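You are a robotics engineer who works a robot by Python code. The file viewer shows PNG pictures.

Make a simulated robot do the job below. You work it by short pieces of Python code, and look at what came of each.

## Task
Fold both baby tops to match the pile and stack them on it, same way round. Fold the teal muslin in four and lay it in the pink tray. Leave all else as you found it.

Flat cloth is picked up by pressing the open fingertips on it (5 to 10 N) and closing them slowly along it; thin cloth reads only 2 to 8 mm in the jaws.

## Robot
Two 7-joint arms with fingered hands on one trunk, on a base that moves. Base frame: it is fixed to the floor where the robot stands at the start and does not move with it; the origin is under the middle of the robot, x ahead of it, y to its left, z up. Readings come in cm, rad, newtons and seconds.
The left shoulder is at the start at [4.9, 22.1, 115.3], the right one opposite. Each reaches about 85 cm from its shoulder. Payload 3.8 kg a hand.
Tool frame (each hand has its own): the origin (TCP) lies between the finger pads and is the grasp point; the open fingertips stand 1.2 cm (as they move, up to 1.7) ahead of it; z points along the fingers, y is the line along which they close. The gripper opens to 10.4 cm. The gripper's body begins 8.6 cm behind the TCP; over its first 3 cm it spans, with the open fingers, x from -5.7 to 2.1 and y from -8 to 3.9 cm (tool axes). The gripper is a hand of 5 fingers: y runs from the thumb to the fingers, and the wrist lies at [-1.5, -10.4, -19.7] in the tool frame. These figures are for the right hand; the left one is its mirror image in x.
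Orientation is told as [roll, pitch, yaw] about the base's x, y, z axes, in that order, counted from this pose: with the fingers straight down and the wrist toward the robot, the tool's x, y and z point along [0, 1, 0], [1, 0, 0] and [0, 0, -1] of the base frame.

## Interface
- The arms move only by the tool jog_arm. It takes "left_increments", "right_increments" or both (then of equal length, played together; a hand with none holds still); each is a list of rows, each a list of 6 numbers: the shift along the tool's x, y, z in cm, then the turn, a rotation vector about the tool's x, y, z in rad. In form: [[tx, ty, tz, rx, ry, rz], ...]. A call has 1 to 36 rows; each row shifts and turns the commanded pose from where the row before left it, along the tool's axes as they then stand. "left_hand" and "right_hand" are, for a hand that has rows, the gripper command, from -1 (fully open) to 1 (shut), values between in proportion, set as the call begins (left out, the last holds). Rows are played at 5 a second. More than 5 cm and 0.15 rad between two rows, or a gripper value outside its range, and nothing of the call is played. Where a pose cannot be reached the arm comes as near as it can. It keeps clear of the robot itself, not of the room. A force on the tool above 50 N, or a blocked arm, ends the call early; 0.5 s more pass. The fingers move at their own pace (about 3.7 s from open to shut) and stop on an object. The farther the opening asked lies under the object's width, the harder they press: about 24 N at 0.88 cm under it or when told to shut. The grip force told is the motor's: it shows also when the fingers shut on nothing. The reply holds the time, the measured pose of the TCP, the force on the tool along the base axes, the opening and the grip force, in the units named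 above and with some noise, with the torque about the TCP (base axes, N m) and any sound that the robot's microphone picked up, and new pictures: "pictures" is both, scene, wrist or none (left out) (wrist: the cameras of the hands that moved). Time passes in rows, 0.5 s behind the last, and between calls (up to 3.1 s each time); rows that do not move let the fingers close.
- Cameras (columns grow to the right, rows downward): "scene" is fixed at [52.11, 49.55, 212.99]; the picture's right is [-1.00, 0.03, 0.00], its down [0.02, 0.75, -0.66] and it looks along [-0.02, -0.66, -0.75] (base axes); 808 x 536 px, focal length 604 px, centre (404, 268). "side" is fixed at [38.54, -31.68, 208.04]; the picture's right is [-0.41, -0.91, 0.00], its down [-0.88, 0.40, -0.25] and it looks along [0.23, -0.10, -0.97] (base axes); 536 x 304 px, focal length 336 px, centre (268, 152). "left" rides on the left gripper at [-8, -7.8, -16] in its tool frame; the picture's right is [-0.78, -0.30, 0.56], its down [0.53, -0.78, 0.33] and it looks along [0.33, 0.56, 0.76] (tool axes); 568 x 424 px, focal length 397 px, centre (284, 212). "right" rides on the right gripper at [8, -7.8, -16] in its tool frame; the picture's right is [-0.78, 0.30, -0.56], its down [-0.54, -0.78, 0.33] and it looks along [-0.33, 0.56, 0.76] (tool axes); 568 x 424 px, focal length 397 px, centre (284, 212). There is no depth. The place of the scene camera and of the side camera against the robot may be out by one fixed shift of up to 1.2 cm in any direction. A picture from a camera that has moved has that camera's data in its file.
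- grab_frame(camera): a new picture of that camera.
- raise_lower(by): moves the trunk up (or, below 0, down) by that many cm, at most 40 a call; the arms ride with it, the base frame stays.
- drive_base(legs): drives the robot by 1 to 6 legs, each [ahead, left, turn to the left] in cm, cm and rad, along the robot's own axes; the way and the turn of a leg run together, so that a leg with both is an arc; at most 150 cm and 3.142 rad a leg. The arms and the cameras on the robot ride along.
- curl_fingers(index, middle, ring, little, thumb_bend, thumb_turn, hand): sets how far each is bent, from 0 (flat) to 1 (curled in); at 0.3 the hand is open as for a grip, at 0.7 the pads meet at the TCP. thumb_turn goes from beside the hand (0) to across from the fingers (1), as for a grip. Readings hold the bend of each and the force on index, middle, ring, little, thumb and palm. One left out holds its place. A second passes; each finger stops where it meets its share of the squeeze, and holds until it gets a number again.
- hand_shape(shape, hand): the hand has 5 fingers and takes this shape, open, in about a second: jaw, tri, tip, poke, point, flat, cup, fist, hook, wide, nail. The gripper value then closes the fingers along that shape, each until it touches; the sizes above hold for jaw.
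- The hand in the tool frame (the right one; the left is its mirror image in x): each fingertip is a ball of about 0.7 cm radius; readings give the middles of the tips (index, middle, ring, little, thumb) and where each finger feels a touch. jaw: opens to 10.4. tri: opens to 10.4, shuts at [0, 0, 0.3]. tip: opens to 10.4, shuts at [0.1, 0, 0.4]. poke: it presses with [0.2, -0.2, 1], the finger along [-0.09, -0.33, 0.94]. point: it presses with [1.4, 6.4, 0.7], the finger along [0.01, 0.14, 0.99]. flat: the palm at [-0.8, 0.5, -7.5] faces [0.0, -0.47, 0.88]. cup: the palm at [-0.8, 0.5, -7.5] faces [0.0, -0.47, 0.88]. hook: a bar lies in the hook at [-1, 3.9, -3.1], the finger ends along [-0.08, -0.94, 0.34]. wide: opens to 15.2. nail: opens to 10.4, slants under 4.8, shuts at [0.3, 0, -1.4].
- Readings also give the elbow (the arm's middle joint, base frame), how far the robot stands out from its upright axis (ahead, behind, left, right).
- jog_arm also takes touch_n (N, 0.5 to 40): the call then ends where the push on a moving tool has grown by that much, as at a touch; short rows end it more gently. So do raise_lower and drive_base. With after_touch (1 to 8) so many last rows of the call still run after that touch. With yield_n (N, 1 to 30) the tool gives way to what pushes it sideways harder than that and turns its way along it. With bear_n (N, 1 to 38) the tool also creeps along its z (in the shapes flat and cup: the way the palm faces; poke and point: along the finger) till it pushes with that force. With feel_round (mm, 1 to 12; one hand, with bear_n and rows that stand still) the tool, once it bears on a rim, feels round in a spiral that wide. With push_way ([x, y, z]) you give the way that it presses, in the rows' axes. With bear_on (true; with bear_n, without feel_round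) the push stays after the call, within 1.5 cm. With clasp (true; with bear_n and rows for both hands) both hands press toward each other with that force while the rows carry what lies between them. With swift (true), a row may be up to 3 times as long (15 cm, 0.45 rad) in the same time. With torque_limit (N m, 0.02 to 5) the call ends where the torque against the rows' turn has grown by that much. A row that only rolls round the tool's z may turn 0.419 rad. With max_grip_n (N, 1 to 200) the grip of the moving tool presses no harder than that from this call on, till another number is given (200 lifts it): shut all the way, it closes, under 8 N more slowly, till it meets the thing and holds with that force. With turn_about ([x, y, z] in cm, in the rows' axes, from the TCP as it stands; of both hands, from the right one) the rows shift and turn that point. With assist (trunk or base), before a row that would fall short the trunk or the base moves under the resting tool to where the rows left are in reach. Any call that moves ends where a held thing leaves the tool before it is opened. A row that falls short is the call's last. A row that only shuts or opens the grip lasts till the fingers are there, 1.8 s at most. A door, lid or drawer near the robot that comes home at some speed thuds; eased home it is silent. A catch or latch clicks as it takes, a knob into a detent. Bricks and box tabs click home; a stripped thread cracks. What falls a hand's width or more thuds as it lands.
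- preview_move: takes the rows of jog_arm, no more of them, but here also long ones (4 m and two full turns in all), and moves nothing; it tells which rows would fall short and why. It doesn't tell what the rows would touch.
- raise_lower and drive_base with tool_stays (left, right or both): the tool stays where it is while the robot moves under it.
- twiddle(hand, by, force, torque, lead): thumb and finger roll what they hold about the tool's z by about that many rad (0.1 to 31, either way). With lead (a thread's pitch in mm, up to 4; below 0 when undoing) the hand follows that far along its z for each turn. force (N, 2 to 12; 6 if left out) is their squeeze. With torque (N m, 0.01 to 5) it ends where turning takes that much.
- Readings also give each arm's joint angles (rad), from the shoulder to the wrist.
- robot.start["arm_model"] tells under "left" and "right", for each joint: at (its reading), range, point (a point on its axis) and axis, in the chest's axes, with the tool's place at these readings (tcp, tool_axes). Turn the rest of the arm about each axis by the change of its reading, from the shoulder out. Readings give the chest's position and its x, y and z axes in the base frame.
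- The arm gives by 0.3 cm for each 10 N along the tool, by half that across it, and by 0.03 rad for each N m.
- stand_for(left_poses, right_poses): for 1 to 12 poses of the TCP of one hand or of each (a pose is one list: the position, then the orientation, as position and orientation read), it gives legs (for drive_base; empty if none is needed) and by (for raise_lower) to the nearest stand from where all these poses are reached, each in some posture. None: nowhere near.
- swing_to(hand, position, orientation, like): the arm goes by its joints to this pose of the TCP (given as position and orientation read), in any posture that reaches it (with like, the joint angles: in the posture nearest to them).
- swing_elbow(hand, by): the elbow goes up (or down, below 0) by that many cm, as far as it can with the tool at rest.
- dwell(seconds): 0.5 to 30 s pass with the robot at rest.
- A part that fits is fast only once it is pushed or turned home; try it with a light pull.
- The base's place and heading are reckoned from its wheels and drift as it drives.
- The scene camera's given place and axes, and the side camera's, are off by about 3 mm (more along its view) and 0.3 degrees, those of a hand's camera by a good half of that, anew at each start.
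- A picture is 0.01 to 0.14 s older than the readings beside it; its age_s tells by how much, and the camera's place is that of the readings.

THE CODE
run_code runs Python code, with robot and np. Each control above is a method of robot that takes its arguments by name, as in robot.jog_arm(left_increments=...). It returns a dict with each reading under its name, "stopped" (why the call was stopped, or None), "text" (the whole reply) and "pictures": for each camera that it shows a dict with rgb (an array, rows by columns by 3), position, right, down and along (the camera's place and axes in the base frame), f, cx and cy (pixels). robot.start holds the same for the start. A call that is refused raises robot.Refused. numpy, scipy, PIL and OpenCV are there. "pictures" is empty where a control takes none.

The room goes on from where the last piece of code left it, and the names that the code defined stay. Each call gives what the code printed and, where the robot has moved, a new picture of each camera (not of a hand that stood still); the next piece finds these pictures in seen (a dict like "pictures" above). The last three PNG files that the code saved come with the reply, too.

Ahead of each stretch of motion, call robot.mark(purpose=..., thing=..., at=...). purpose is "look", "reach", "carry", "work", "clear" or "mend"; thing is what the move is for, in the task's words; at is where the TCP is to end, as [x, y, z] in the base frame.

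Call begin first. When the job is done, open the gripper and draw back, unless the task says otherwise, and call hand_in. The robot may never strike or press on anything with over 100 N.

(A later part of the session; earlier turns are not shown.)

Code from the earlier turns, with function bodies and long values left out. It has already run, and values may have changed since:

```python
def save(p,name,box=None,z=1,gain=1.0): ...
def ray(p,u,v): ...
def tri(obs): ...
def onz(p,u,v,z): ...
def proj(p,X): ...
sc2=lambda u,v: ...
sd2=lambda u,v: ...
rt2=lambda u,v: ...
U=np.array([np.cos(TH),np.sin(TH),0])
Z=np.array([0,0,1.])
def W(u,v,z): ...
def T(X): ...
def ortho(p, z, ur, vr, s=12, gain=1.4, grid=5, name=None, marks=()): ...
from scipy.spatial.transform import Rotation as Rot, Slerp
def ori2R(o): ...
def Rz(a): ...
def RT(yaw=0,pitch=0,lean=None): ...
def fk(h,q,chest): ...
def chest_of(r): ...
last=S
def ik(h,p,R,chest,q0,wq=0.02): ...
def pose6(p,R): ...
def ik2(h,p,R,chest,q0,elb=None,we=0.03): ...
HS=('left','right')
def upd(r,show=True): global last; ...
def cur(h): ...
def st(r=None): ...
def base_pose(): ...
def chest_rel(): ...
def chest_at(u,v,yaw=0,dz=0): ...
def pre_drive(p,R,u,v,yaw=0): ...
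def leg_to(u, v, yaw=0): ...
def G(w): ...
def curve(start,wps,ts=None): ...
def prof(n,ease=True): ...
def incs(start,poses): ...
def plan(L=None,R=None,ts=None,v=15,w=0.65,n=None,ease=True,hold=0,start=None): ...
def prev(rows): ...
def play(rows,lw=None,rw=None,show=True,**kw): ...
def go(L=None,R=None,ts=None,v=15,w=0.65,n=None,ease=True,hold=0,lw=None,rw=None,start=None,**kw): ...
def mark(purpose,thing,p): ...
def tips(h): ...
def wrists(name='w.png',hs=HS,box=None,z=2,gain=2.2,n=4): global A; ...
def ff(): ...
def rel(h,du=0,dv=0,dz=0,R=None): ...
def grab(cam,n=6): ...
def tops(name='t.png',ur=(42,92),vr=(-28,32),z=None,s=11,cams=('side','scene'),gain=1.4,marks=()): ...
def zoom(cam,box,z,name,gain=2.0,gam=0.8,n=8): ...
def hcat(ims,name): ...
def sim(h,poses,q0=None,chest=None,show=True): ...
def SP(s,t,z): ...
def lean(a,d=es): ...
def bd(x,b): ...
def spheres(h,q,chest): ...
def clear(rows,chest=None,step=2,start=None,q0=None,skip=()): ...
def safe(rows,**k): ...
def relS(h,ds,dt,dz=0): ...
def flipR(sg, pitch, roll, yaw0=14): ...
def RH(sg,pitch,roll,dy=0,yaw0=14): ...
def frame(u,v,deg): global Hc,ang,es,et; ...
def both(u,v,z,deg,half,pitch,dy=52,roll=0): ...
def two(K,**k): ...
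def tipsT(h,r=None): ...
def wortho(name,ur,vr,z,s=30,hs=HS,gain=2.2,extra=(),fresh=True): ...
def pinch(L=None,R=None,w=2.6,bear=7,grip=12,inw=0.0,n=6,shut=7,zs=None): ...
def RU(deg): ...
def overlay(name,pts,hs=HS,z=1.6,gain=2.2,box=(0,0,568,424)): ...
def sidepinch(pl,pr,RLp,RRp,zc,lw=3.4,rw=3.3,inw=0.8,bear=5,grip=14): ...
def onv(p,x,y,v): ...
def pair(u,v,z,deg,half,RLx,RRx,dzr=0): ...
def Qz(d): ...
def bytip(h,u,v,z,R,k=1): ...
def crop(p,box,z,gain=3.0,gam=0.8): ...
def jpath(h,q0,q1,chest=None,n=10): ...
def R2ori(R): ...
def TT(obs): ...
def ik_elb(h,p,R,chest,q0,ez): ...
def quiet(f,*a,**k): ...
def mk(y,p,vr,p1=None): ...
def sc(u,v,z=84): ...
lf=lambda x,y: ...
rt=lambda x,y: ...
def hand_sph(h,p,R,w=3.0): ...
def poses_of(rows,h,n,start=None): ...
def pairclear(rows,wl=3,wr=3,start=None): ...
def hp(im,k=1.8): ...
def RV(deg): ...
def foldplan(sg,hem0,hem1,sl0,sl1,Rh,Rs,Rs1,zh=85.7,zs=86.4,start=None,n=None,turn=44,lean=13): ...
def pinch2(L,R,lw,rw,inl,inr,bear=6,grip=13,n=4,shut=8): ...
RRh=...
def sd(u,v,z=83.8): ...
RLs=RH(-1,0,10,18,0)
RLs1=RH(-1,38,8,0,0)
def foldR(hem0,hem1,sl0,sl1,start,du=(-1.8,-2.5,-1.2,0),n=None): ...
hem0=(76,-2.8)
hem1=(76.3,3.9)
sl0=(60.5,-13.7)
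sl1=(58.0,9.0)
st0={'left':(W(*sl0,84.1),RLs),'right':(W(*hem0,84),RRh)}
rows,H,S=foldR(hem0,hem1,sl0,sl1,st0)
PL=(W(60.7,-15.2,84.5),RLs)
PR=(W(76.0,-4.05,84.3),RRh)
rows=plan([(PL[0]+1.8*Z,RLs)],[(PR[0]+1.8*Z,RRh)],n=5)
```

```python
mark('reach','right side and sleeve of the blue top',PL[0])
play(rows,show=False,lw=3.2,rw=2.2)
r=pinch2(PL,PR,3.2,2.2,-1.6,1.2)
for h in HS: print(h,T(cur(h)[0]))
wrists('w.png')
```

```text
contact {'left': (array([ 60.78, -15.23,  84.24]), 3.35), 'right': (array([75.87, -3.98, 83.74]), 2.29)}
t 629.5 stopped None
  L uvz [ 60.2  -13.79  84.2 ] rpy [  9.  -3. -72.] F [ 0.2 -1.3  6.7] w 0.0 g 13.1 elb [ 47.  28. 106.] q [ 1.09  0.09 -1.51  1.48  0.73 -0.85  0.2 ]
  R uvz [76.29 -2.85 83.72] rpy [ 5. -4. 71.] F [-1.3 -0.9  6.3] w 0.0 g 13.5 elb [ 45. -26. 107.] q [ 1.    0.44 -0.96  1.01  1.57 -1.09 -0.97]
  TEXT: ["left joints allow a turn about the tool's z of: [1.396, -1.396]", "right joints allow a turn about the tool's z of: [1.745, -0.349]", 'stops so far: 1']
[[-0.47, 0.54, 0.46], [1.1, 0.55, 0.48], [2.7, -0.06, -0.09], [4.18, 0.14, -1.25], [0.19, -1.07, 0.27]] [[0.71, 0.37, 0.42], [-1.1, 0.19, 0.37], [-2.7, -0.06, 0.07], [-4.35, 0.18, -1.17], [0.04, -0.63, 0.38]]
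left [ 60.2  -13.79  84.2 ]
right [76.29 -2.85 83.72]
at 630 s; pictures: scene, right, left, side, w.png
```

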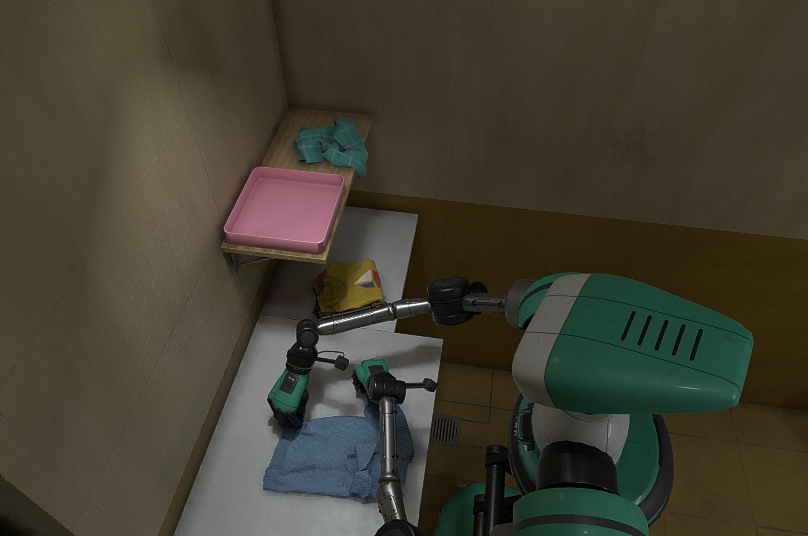

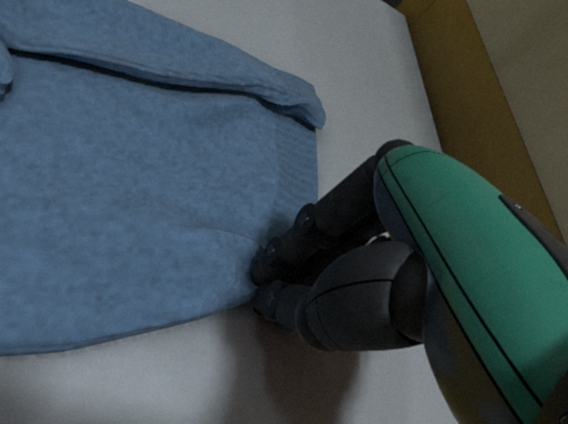

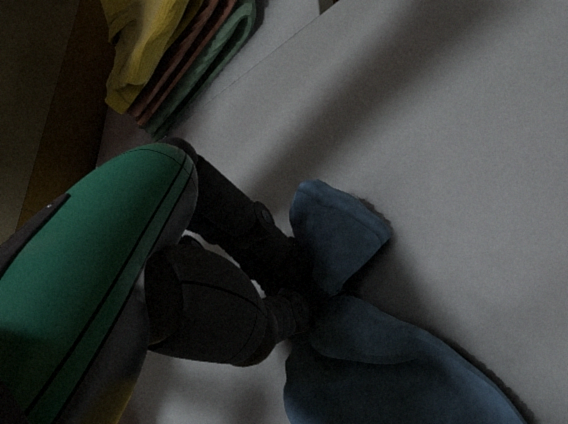

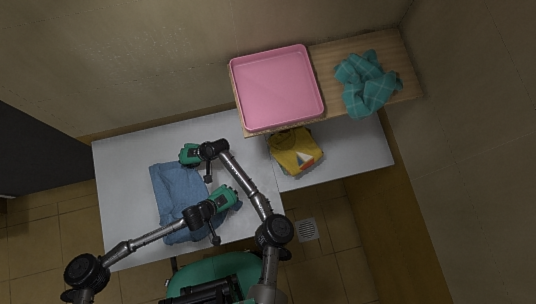

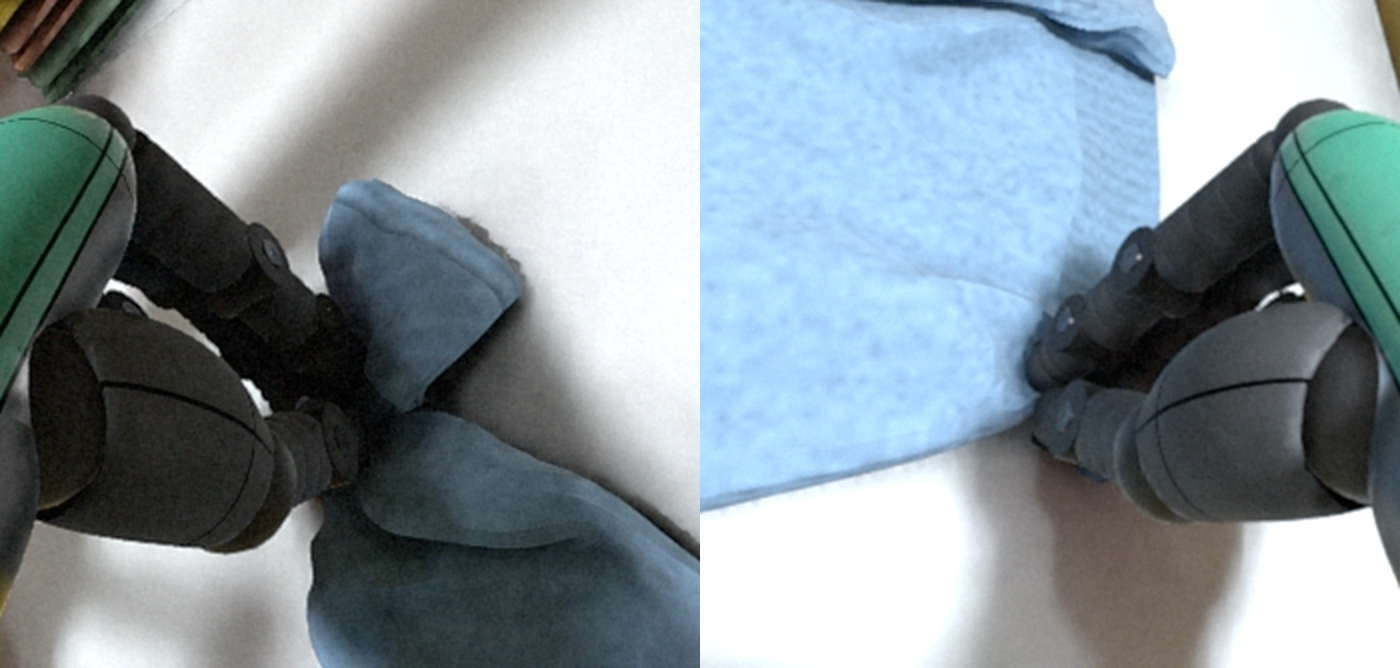

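```python
def foldR(hem0,hem1,sl0,sl1,start,du=(-1.8,-2.5,-1.5,0),n=None,lean=9):
    _,H,S=foldplan(1,hem0,hem1,sl0,sl1,RRh,RLs,RLs1,zh=85.3,zs=86.8,start=start,lean=lean)
    S=[(p+d*U,R) for (p,R),d in zip(S,du)]
    return plan(S,H,ts=[0.22,0.48,0.76,1],v=13,w=0.6,start=start,n=n),H,S
hem0=(76.3,-2.85);hem1=(76.4,3.9);sl0=(60.2,-13.8);sl1=(58.0,9.0)
rows,H,S=foldR(hem0,hem1,sl0,sl1,None)
n=len(rows['left']);print(n,pairclear(rows,0,0),safe(rows,skip=('table',)))
mark('work','right side of the blue top',S[-1][0])
k=n//2
play({h:rows[h][:k] for h in HS})
rest={h:rows[h][k:] for h in HS}
print(last['left_fingertips'],last['right_fingertips'])
wrists('w.png')
```

```text
hand-hand (2.4, 'kn', 'cam', 15)
 clearance left {} ikerr 0.0
 clearance right {} ikerr 0.0
preview 19 rows: every row is in reach
left fingertips at the last pose, as now bent (base frame): [[58.2, -2.1, 86.4], [59.7, -2.5, 86.7], [61.5, -2.0, 86.8], [62.9, -1.7, 88.2], [59.2, -1.0, 85.7]]
right fingertips at the last pose, as now bent (base frame): [[75.5, -9.6, 84.1], [76.9, -10.5, 84.8], [78.1, -11.3, 85.7], [79.6, -11.0, 87.0], [75.5, -10.5, 84.9]]
19 2.4 True
t 632.5 stopped None
  L uvz [56.81 -2.67 93.33] rpy [  8. -14. -80.] F [0.1 0.1 0.8] w 0.0 g 12.6 elb [ 44.  43. 109.] q [ 1.13  0.63 -1.41  2.06  0.98 -0.73  0.02]
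  R uvz [76.32  0.51 86.85] rpy [-2. 10. 70.] F [-0.2  0.1 -0.4] w 0.0 g 12.7 elb [ 47. -24. 109.] q [ 1.15  0.37 -1.12  1.12  1.29 -1.18 -0.64]
  TEXT: ["left joints allow a turn about the tool's z of: [3.316, -1.92]", "right joints allow a turn about the tool's z of: [1.571, -0.524]", 'stops so far: 1']
[[-0.47, 0.54, 0.46], [1.1, 0.55, 0.48], [2.7, -0.06, -0.09], [4.18, 0.14, -1.25], [0.21, -0.86, 0.33]] [[0.77, 0.4, 0.48], [-1.11, 0.33, 0.41], [-2.7, -0.06, 0.07], [-4.35, 0.18, -1.17], [0.03, -0.53, 0.34]]
at 633 s; pictures: scene, right, left, side, w.png
```

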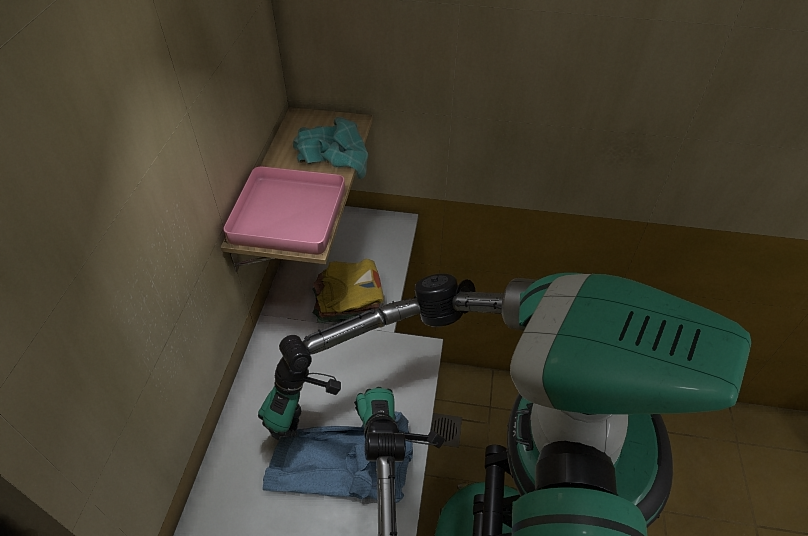

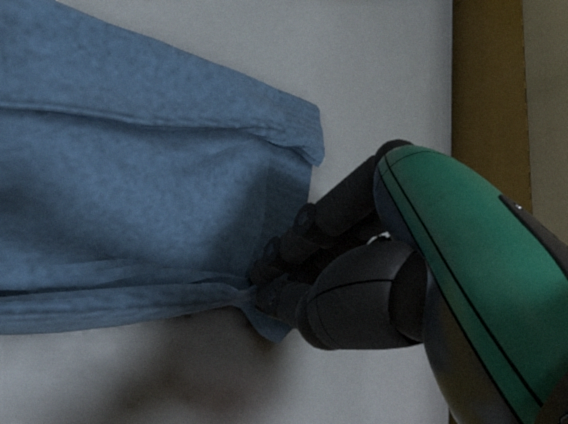

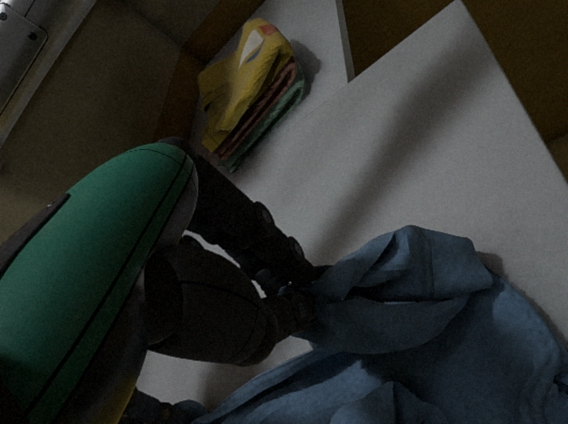

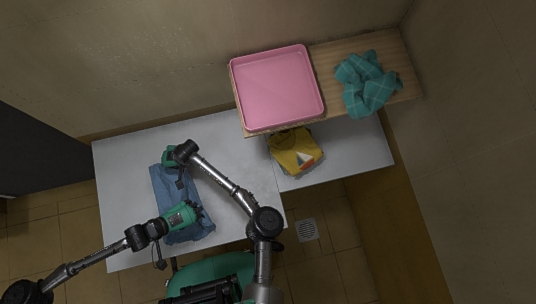

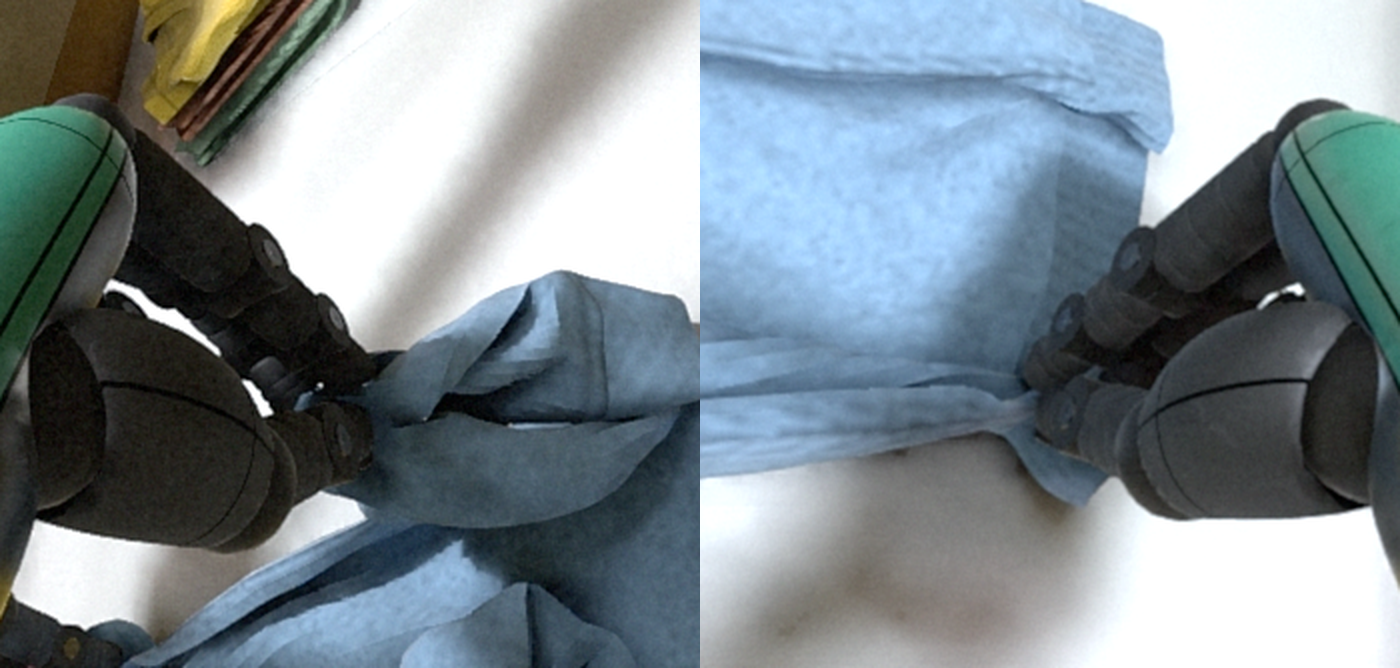

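```python
play(rest)
tops('t.png',ur=(42,88),vr=(-16,26),z=83.5,s=15,gain=1.7)
wrists('w.png')
```

```text
t 635.6 stopped None
  L uvz [58.14  9.07 86.51] rpy [ 10. -38. -97.] F [-0.4 -0.5  0.9] w 0.0 g 12.6 elb [ 34.  49. 105.] q [ 0.64  0.88 -1.07  1.72  2.37 -0.75 -1.78]
  R uvz [76.41  3.91 84.88] rpy [-21.  33.  60.] F [-0.5 -0.1 -0.2] w 0.0 g 12.8 elb [ 49. -15. 111.] q [ 1.26  0.07 -1.4   0.95  0.9  -1.31 -0.35]
  TEXT: ["left joints allow a turn about the tool's z of: [2.269, -1.396]", "right joints allow a turn about the tool's z of: [1.745, -0.349]", 'stops so far: 1']
at 636 s; pictures: scene, right, left, side, t.png, w.png
```

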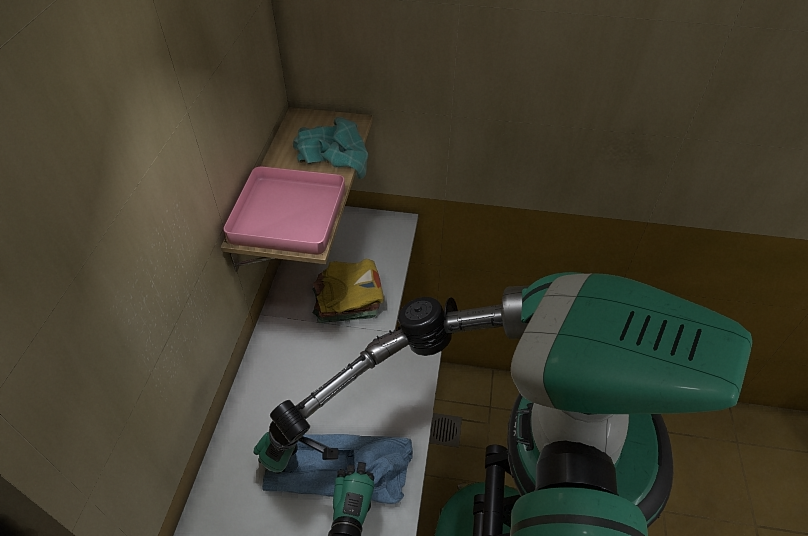

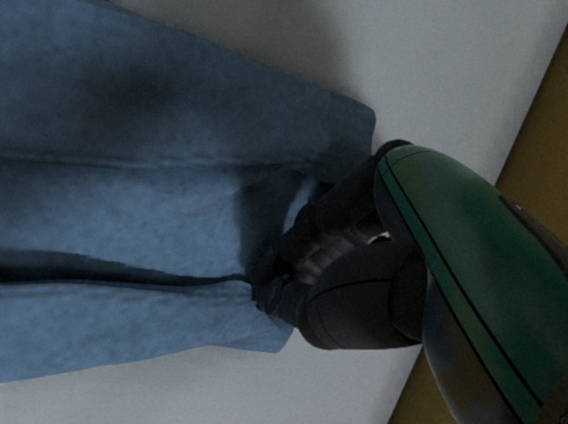

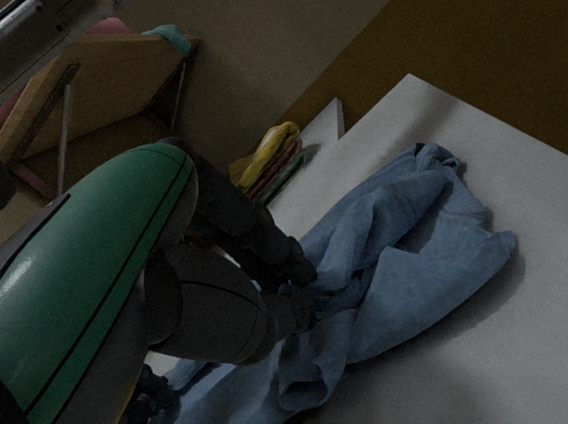

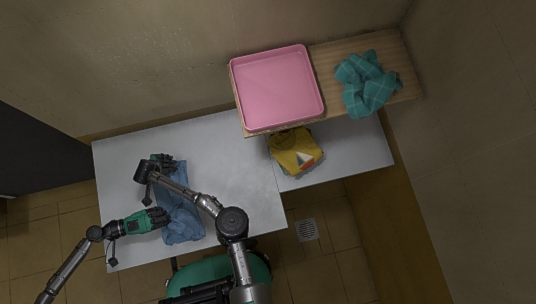

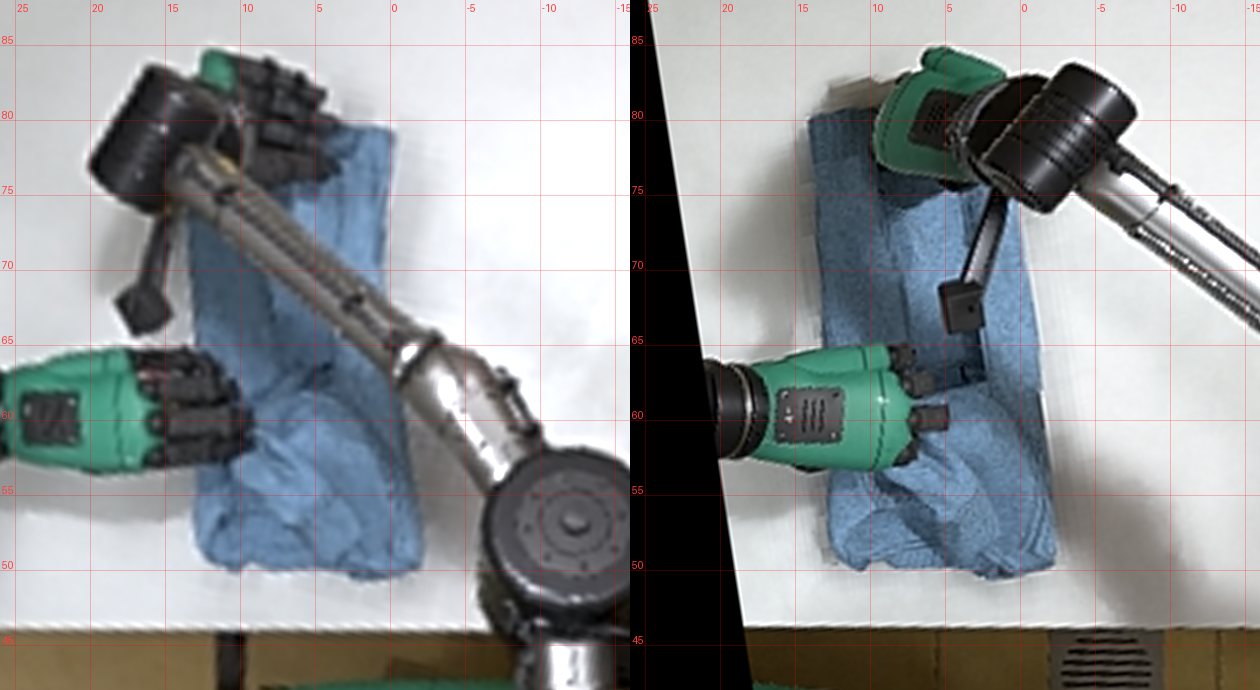

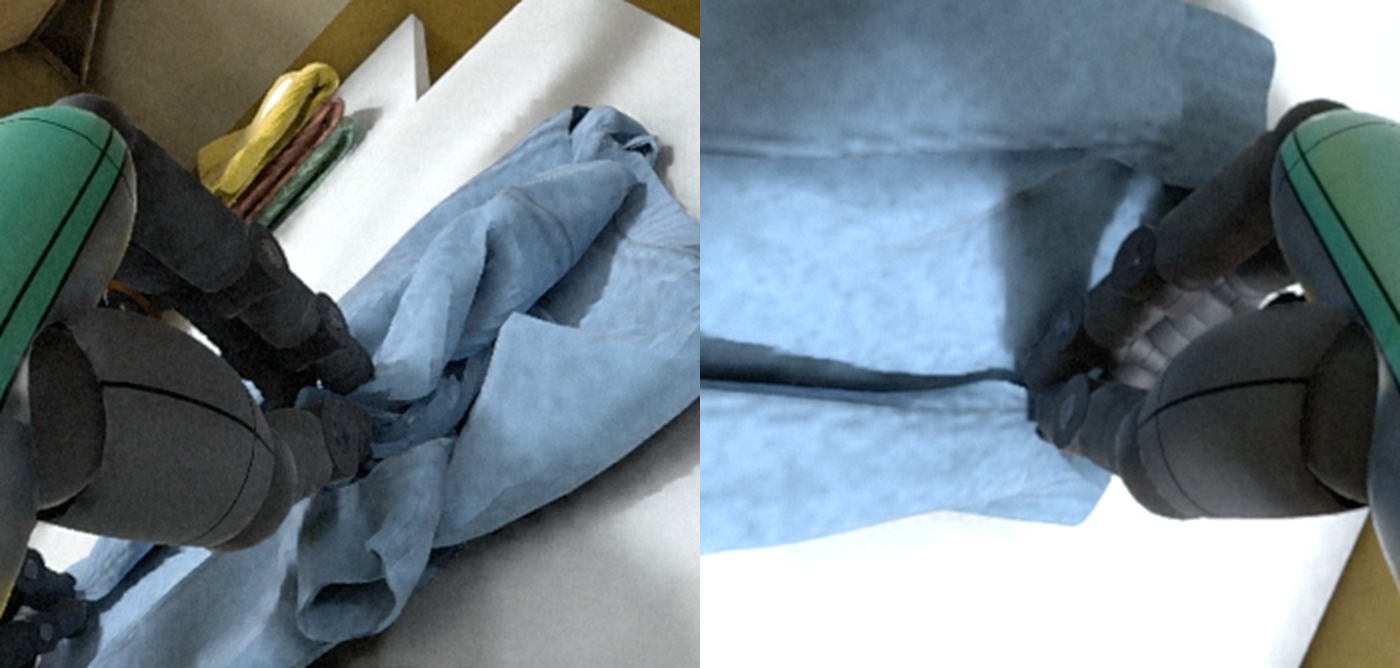

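```python
rows=plan([rel('left',0.7,1.0,0.4)],[rel('right',0,-0.1,0)],n=3)
play(rows,show=False)
mark('clear','blue top',rel('left',0,4,5)[0])
rows=plan([rel('left',0,0.5,0.9),rel('left',0,1.6,2.2),rel('left',0,4.5,4.5)],[rel('right',0,0.3,0.5),rel('right',0,1.5,1.3),rel('right',0,4,2.4)],n=10)
print(pairclear(rows,2.6,2.6),safe(rows,skip=('table',)))
play(rows,lw=2.8,rw=2.6)
tops('t.png',ur=(42,88),vr=(-16,26),z=83.5,s=15,gain=1.7)
wrists('w.png')
```

```text
hand-hand (0.7, 'kn', 'cam', 9)
 clearance left {} ikerr 0.0
 clearance right {} ikerr 0.0
preview 10 rows: every row is in reach
left fingertips at the last pose, as now bent (base frame): [[59.9, 3.1, 91.3], [61.4, 2.8, 91.6], [63.1, 3.3, 91.8], [64.5, 3.6, 93.1], [60.8, 4.2, 90.7]]
right fingertips at the last pose, as now bent (base frame): [[76.1, -5.8, 86.6], [77.7, -6.6, 87.1], [78.8, -7.4, 88.1], [80.4, -7.1, 89.4], [76.4, -6.5, 87.2]]
0.7 True
t 639.9 stopped None
  L uvz [58.85 14.6  91.46] rpy [ 10. -38. -96.] F [ 0.2 -0.5  0.2] w 2.91 g 0.1 elb [ 32.  53. 109.] q [ 0.67  1.04 -1.    1.79  2.47 -0.85 -1.76]
  R uvz [76.4   7.83 87.25] rpy [-21.  33.  60.] F [-0.4 -0.2 -0.8] w 2.7 g 0.0 elb [ 49. -11. 113.] q [ 1.33 -0.04 -1.44  0.85  0.97 -1.32 -0.33]
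  TEXT: ["left joints allow a turn about the tool's z of: [2.269, -1.571]", "right joints allow a turn about the tool's z of: [0.873, -0.349]", 'stops so far: 1']
at 640 s; pictures: scene, right, left, side, t.png, w.png
```

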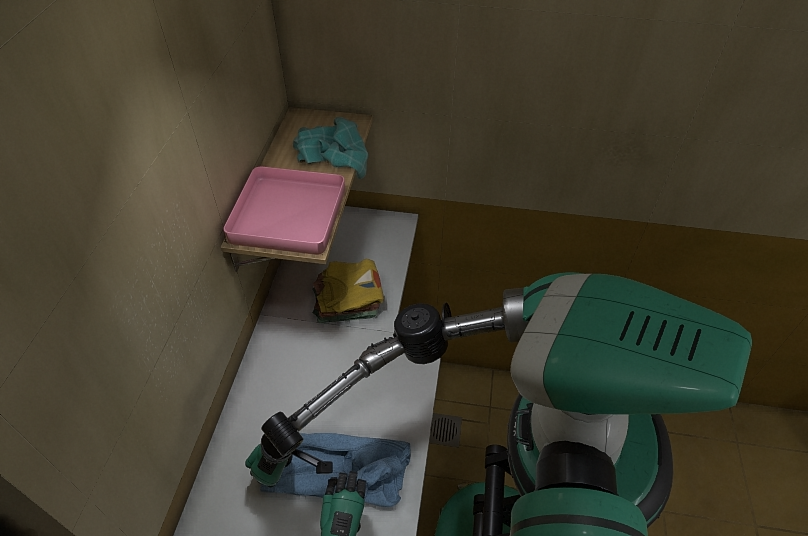

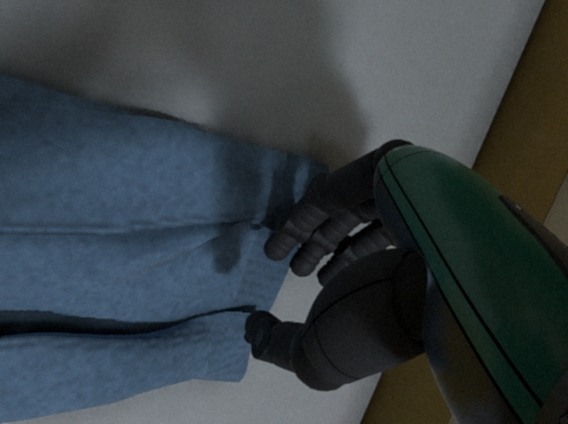

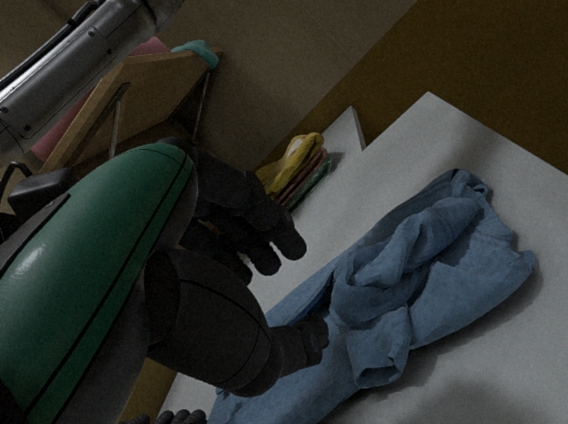

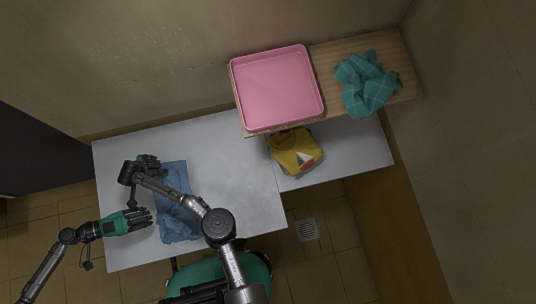

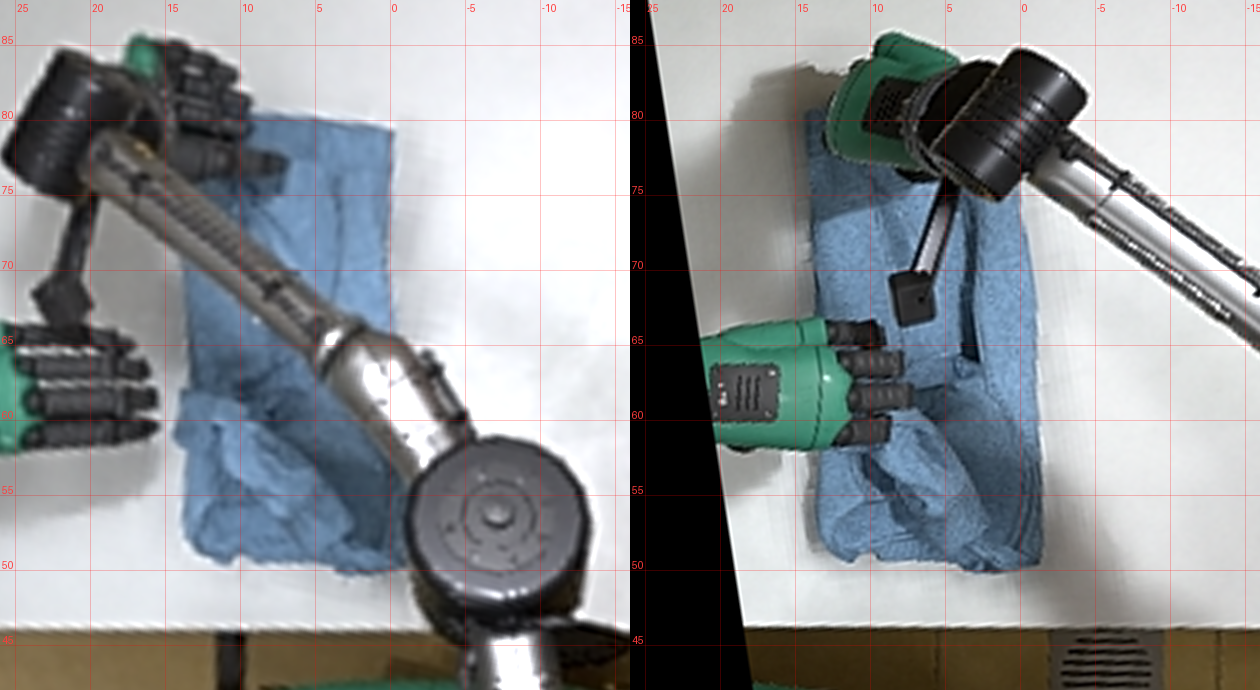

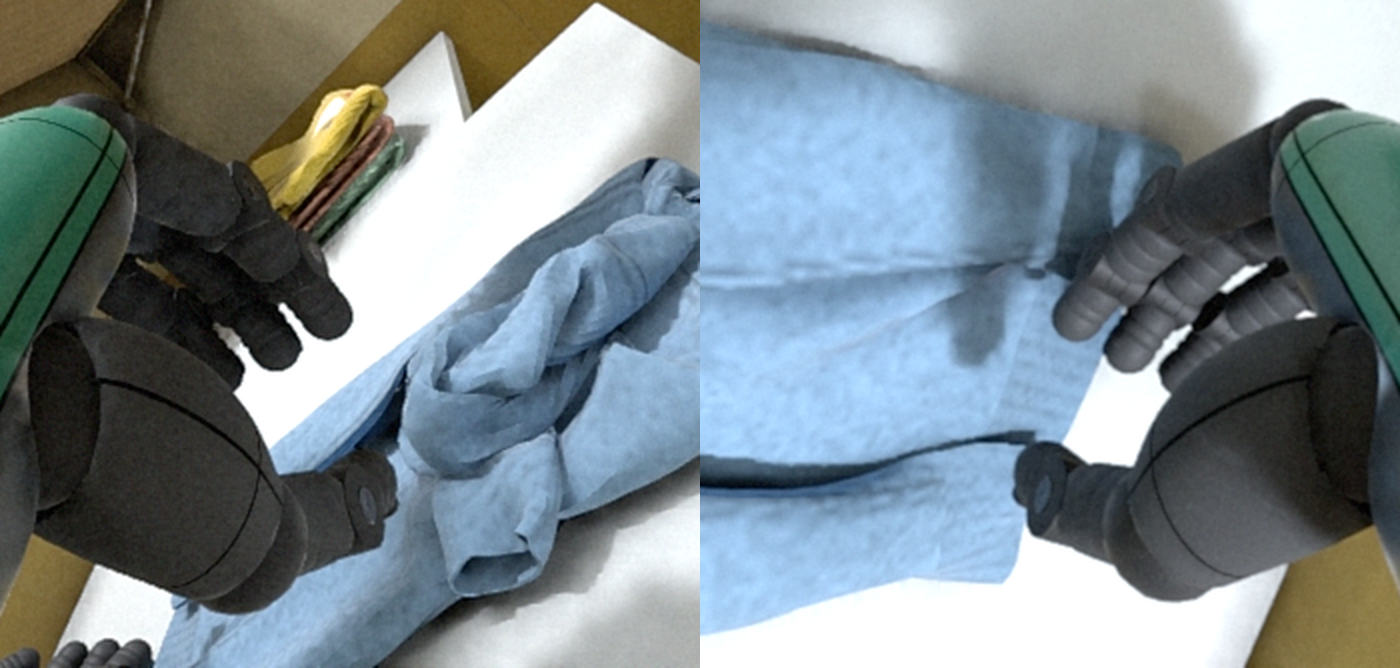

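```python
RLp=RH(-1,8,0,20,0);RRp=RH(1,8,0,20,0)
def mid(R1,R2,t): return Rot.from_rotvec(t*Rot.from_matrix(R2@R1.T).as_rotvec()).as_matrix()@R1
L=[(W(62,19,92),mid(cur('left')[1],RLp,0.35)),(W(70,18,90),mid(cur('left')[1],RLp,0.8)),(W(75.5,14.5,87.3),RLp)]
R=[(W(76.4,4.5,88.3),mid(cur('right')[1],RRp,0.45)),(W(76,0.5,88),mid(cur('right')[1],RRp,0.85)),(W(75.5,-1.3,87.3),RRp)]
rows=plan(L,R,ts=[0.4,0.75,1])
print(pairclear(rows,2.6,2.6),safe(rows,skip=('table',)))
sim('left',L);sim('right',R)
```

```text
hand-hand (1.5, 'kn', 'cam', 0)
 clearance left {} ikerr 0.0
 clearance right {} ikerr 0.0
preview 12 rows: every row is in reach
left fingertips at the last pose, as now bent (base frame): [[76.6, -1.6, 87.1], [78.3, -1.3, 87.1], [79.9, -1.1, 87.5], [81.5, -0.8, 88.8], [76.5, 2.8, 86.7]]
right fingertips at the last pose, as now bent (base frame): [[74.5, -12.8, 87.2], [76.0, -13.7, 87.2], [77.5, -14.5, 87.6], [78.7, -15.3, 88.8], [73.0, -16.6, 86.7]]
1.5 True
[62. 19. 92.] q [ 0.31  0.76 -0.33  1.8   1.81 -1.17 -1.24] err 0.0 elb [ 30.  48. 101.] wr [ 61.  37. 105.]
[70. 18. 90.] q [ 0.71  0.72 -0.69  1.57  1.59 -1.08 -0.94] err 0.0 elb [ 37.  46. 104.] wr [ 67.  33. 107.]
[76. 15. 87.] q [ 0.92  0.53 -0.88  1.28  1.48 -1.04 -0.85] err 0.0 elb [ 43.  41. 106.] wr [ 72.  27. 105.]
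[76.  5. 88.] q [ 1.27  0.31 -1.32  1.19  1.18 -1.13 -0.41] err 0.0 elb [ 49. -22. 112.] wr [ 73.   1. 110.]
[76.  0. 88.] q [ 1.05  0.5  -1.05  1.28  1.39 -1.03 -0.7 ] err 0.0 elb [ 45. -27. 108.] wr [ 73. -10. 107.]
[76. -1. 87.] q [ 0.93  0.53 -0.89  1.27  1.48 -1.04 -0.85] err 0.0 elb [ 43. -28. 106.] wr [ 72. -14. 105.]
at 640 s; pictures: scene, side
```

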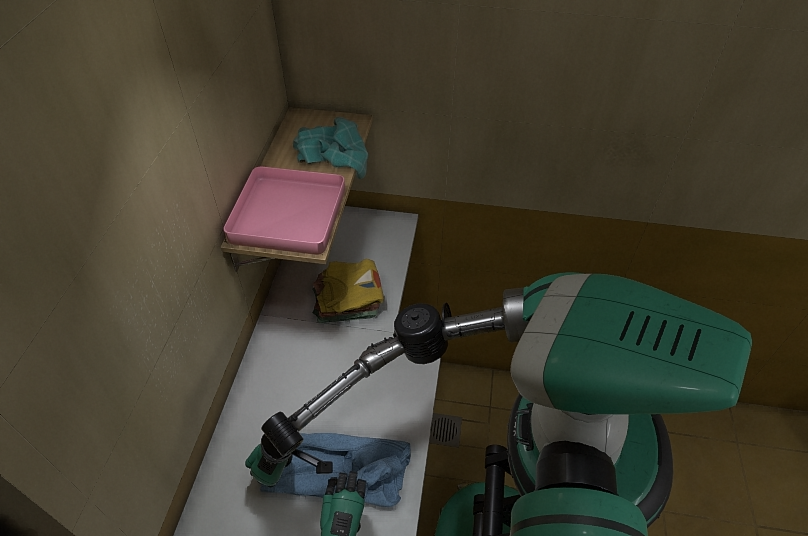

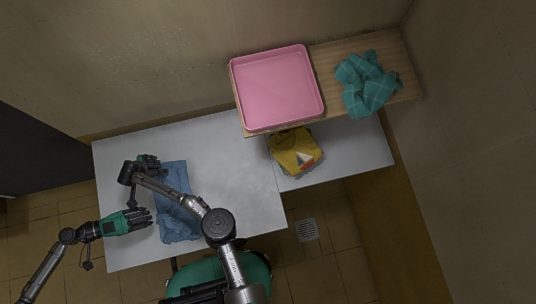

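```python
mark('reach','hem of the blue top',W(76.5,13,84.2))
play(rows,lw=2.4,rw=2.4)
wortho('o.png',(66,84),(-5,19),83.4,s=28,gain=2.0)
tops('t.png',ur=(42,88),vr=(-16,26),z=83.5,s=15,gain=1.7)
```

```text
t 642.8 stopped None
  L uvz [75.49 14.47 87.24] rpy [  0.  -8. -70.] F [0.  0.1 0.4] w 2.57 g 0.1 elb [ 44.  44. 111.] q [ 1.18  0.64 -1.32  1.28  1.79 -0.83 -0.86]
  R uvz [75.54 -1.23 87.34] rpy [-0. -8. 70.] F [ 0.6 -0.1 -0.4] w 2.48 g 0.1 elb [ 43. -29. 107.] q [ 0.99  0.57 -1.01  1.28  1.56 -0.97 -0.84]
  TEXT: ["left joints allow a turn about the tool's z of: [0.873, -0.349]", "right joints allow a turn about the tool's z of: [3.316, -0.873]", 'stops so far: 1']
at 643 s; pictures: scene, right, left, side, o.png, t.png
```

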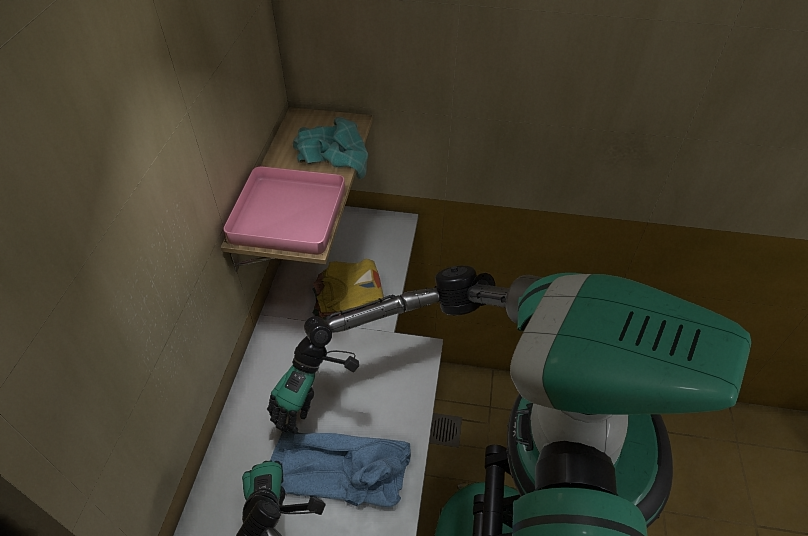

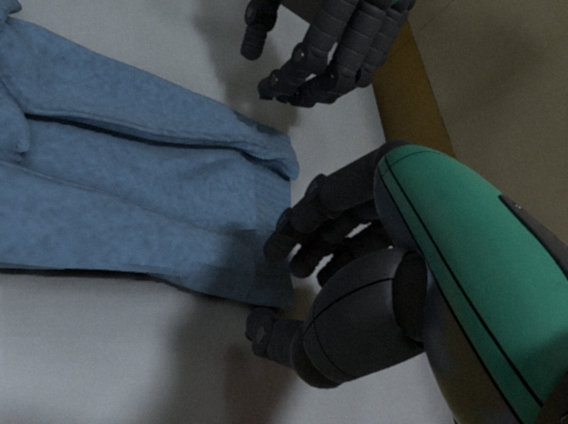

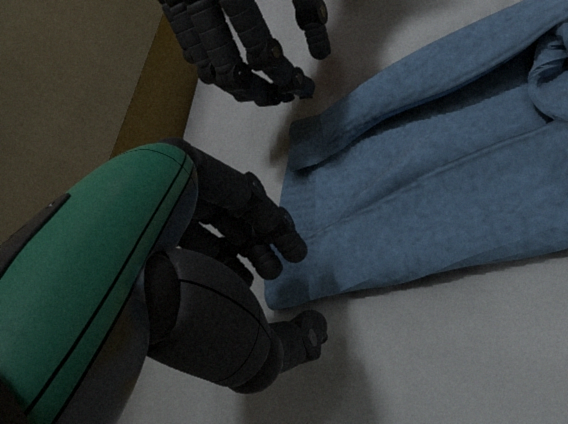

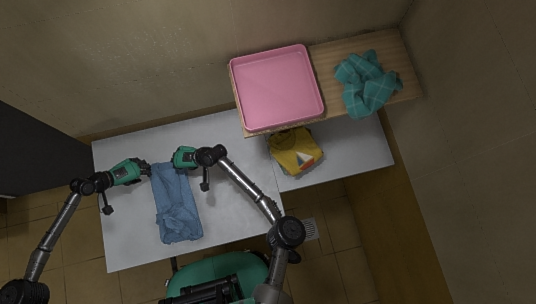

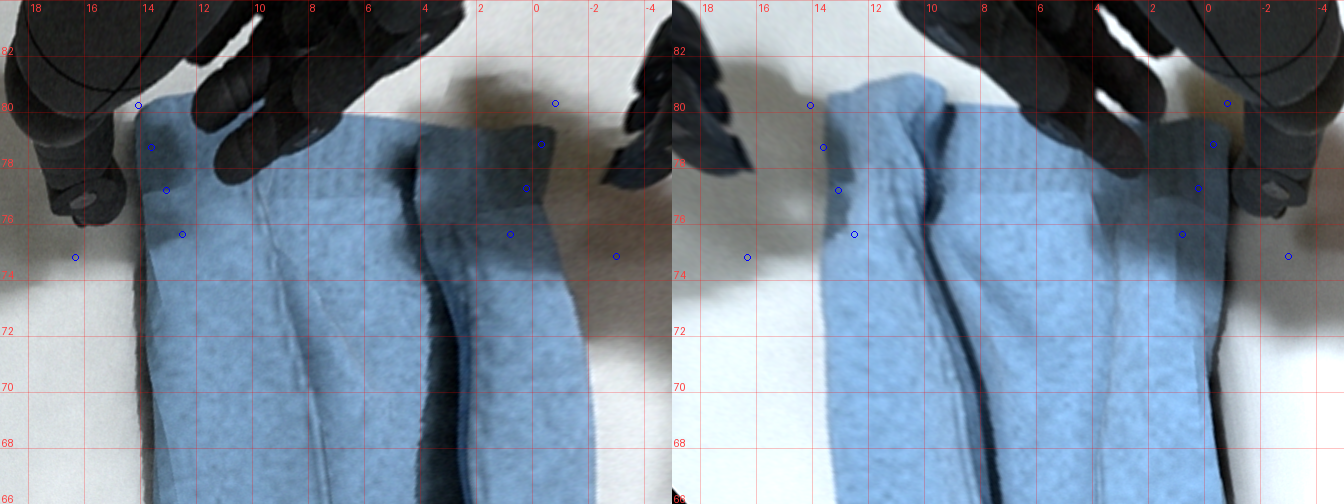

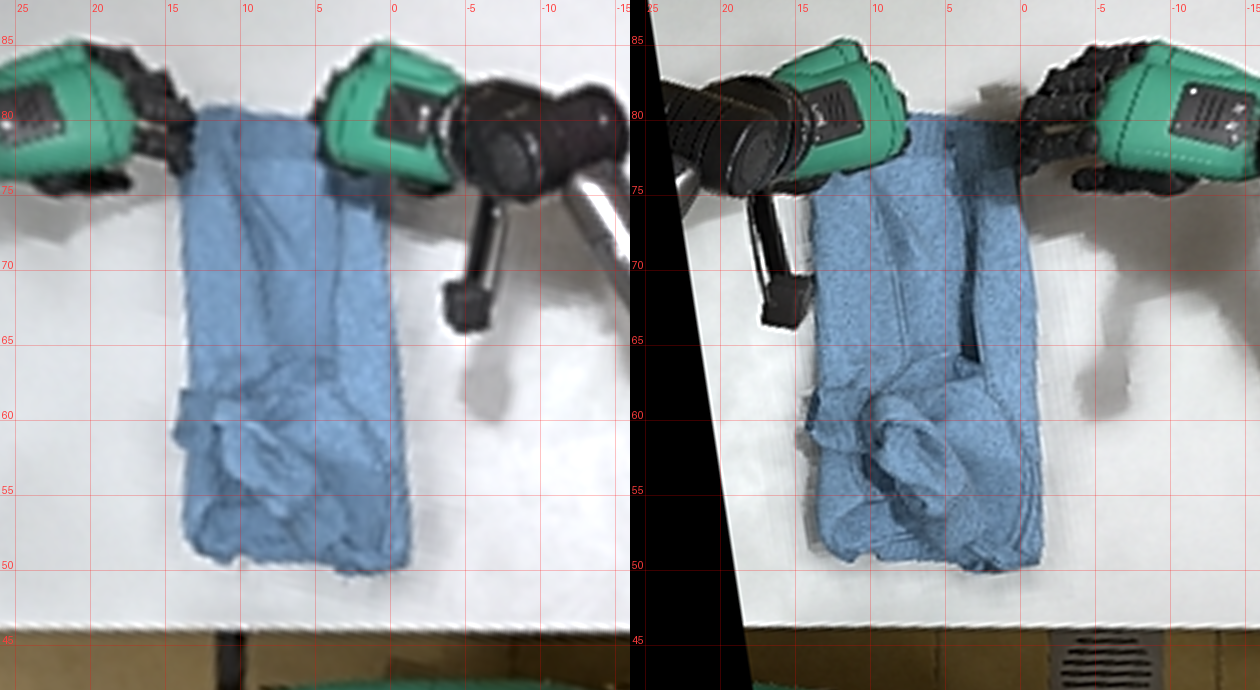

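```python
PL=(W(77.4,12.95,84.3),RLp);PR=(W(76.8,0.1,84.2),RRp)
rows=plan([(PL[0]+1.2*Z,RLp)],[(PR[0]+1.2*Z,RRp)],n=4)
print(pairclear(rows,2.4,2.4),safe(rows,skip=('table',)))
play(rows,show=False)
r=pinch2(PL,PR,2.4,2.4,1.0,1.0,bear=6,grip=14)
wrists('w.png')
```

```text
hand-hand (4.5, 'pip', 'pip', 3)
 clearance left {} ikerr 0.0
 clearance right {} ikerr 0.0
preview 4 rows: every row is in reach
left fingertips at the last pose, as now bent (base frame): [[78.2, -3.2, 85.4], [79.8, -2.9, 85.4], [81.4, -2.7, 85.8], [83.0, -2.5, 87.0], [78.1, 0.7, 84.9]]
right fingertips at the last pose, as now bent (base frame): [[76.0, -11.8, 85.2], [77.4, -12.7, 85.2], [78.9, -13.5, 85.6], [80.2, -14.2, 86.9], [74.5, -15.5, 84.8]]
4.5 True
contact {'left': (array([77.38, 12.95, 83.94]), 2.39), 'right': (array([76.79,  0.16, 83.96]), 2.39)}
t 649.2 stopped None
  L uvz [77.73 11.98 83.78] rpy [  1.  -8. -70.] F [0.4 1.8 5.4] w 0.0 g 13.6 elb [ 46.  39. 109.] q [ 1.14  0.47 -1.29  1.05  1.79 -0.82 -0.97]
  R uvz [77.15  1.11 83.89] rpy [-0. -8. 70.] F [-0.5 -0.7  6. ] w 0.0 g 13.9 elb [ 44. -26. 106.] q [ 0.99  0.43 -1.01  1.08  1.55 -0.94 -0.94]
  TEXT: ["left joints allow a turn about the tool's z of: [0.524, -0.349]", "right joints allow a turn about the tool's z of: [2.793, -0.524]", 'stops so far: 1']
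[[-0.25, 0.27, 0.35], [0.97, 0.09, 0.42], [2.82, -0.03, 0.0], [4.38, 0.2, -1.22], [0.21, -0.37, 0.36]] [[0.69, 0.57, 0.53], [-1.1, 0.32, 0.39], [-2.83, 0.02, 0.1], [-4.3, 0.16, -1.16], [-0.07, -0.91, 0.46]]
at 649 s; pictures: scene, right, left, side, w.png
```

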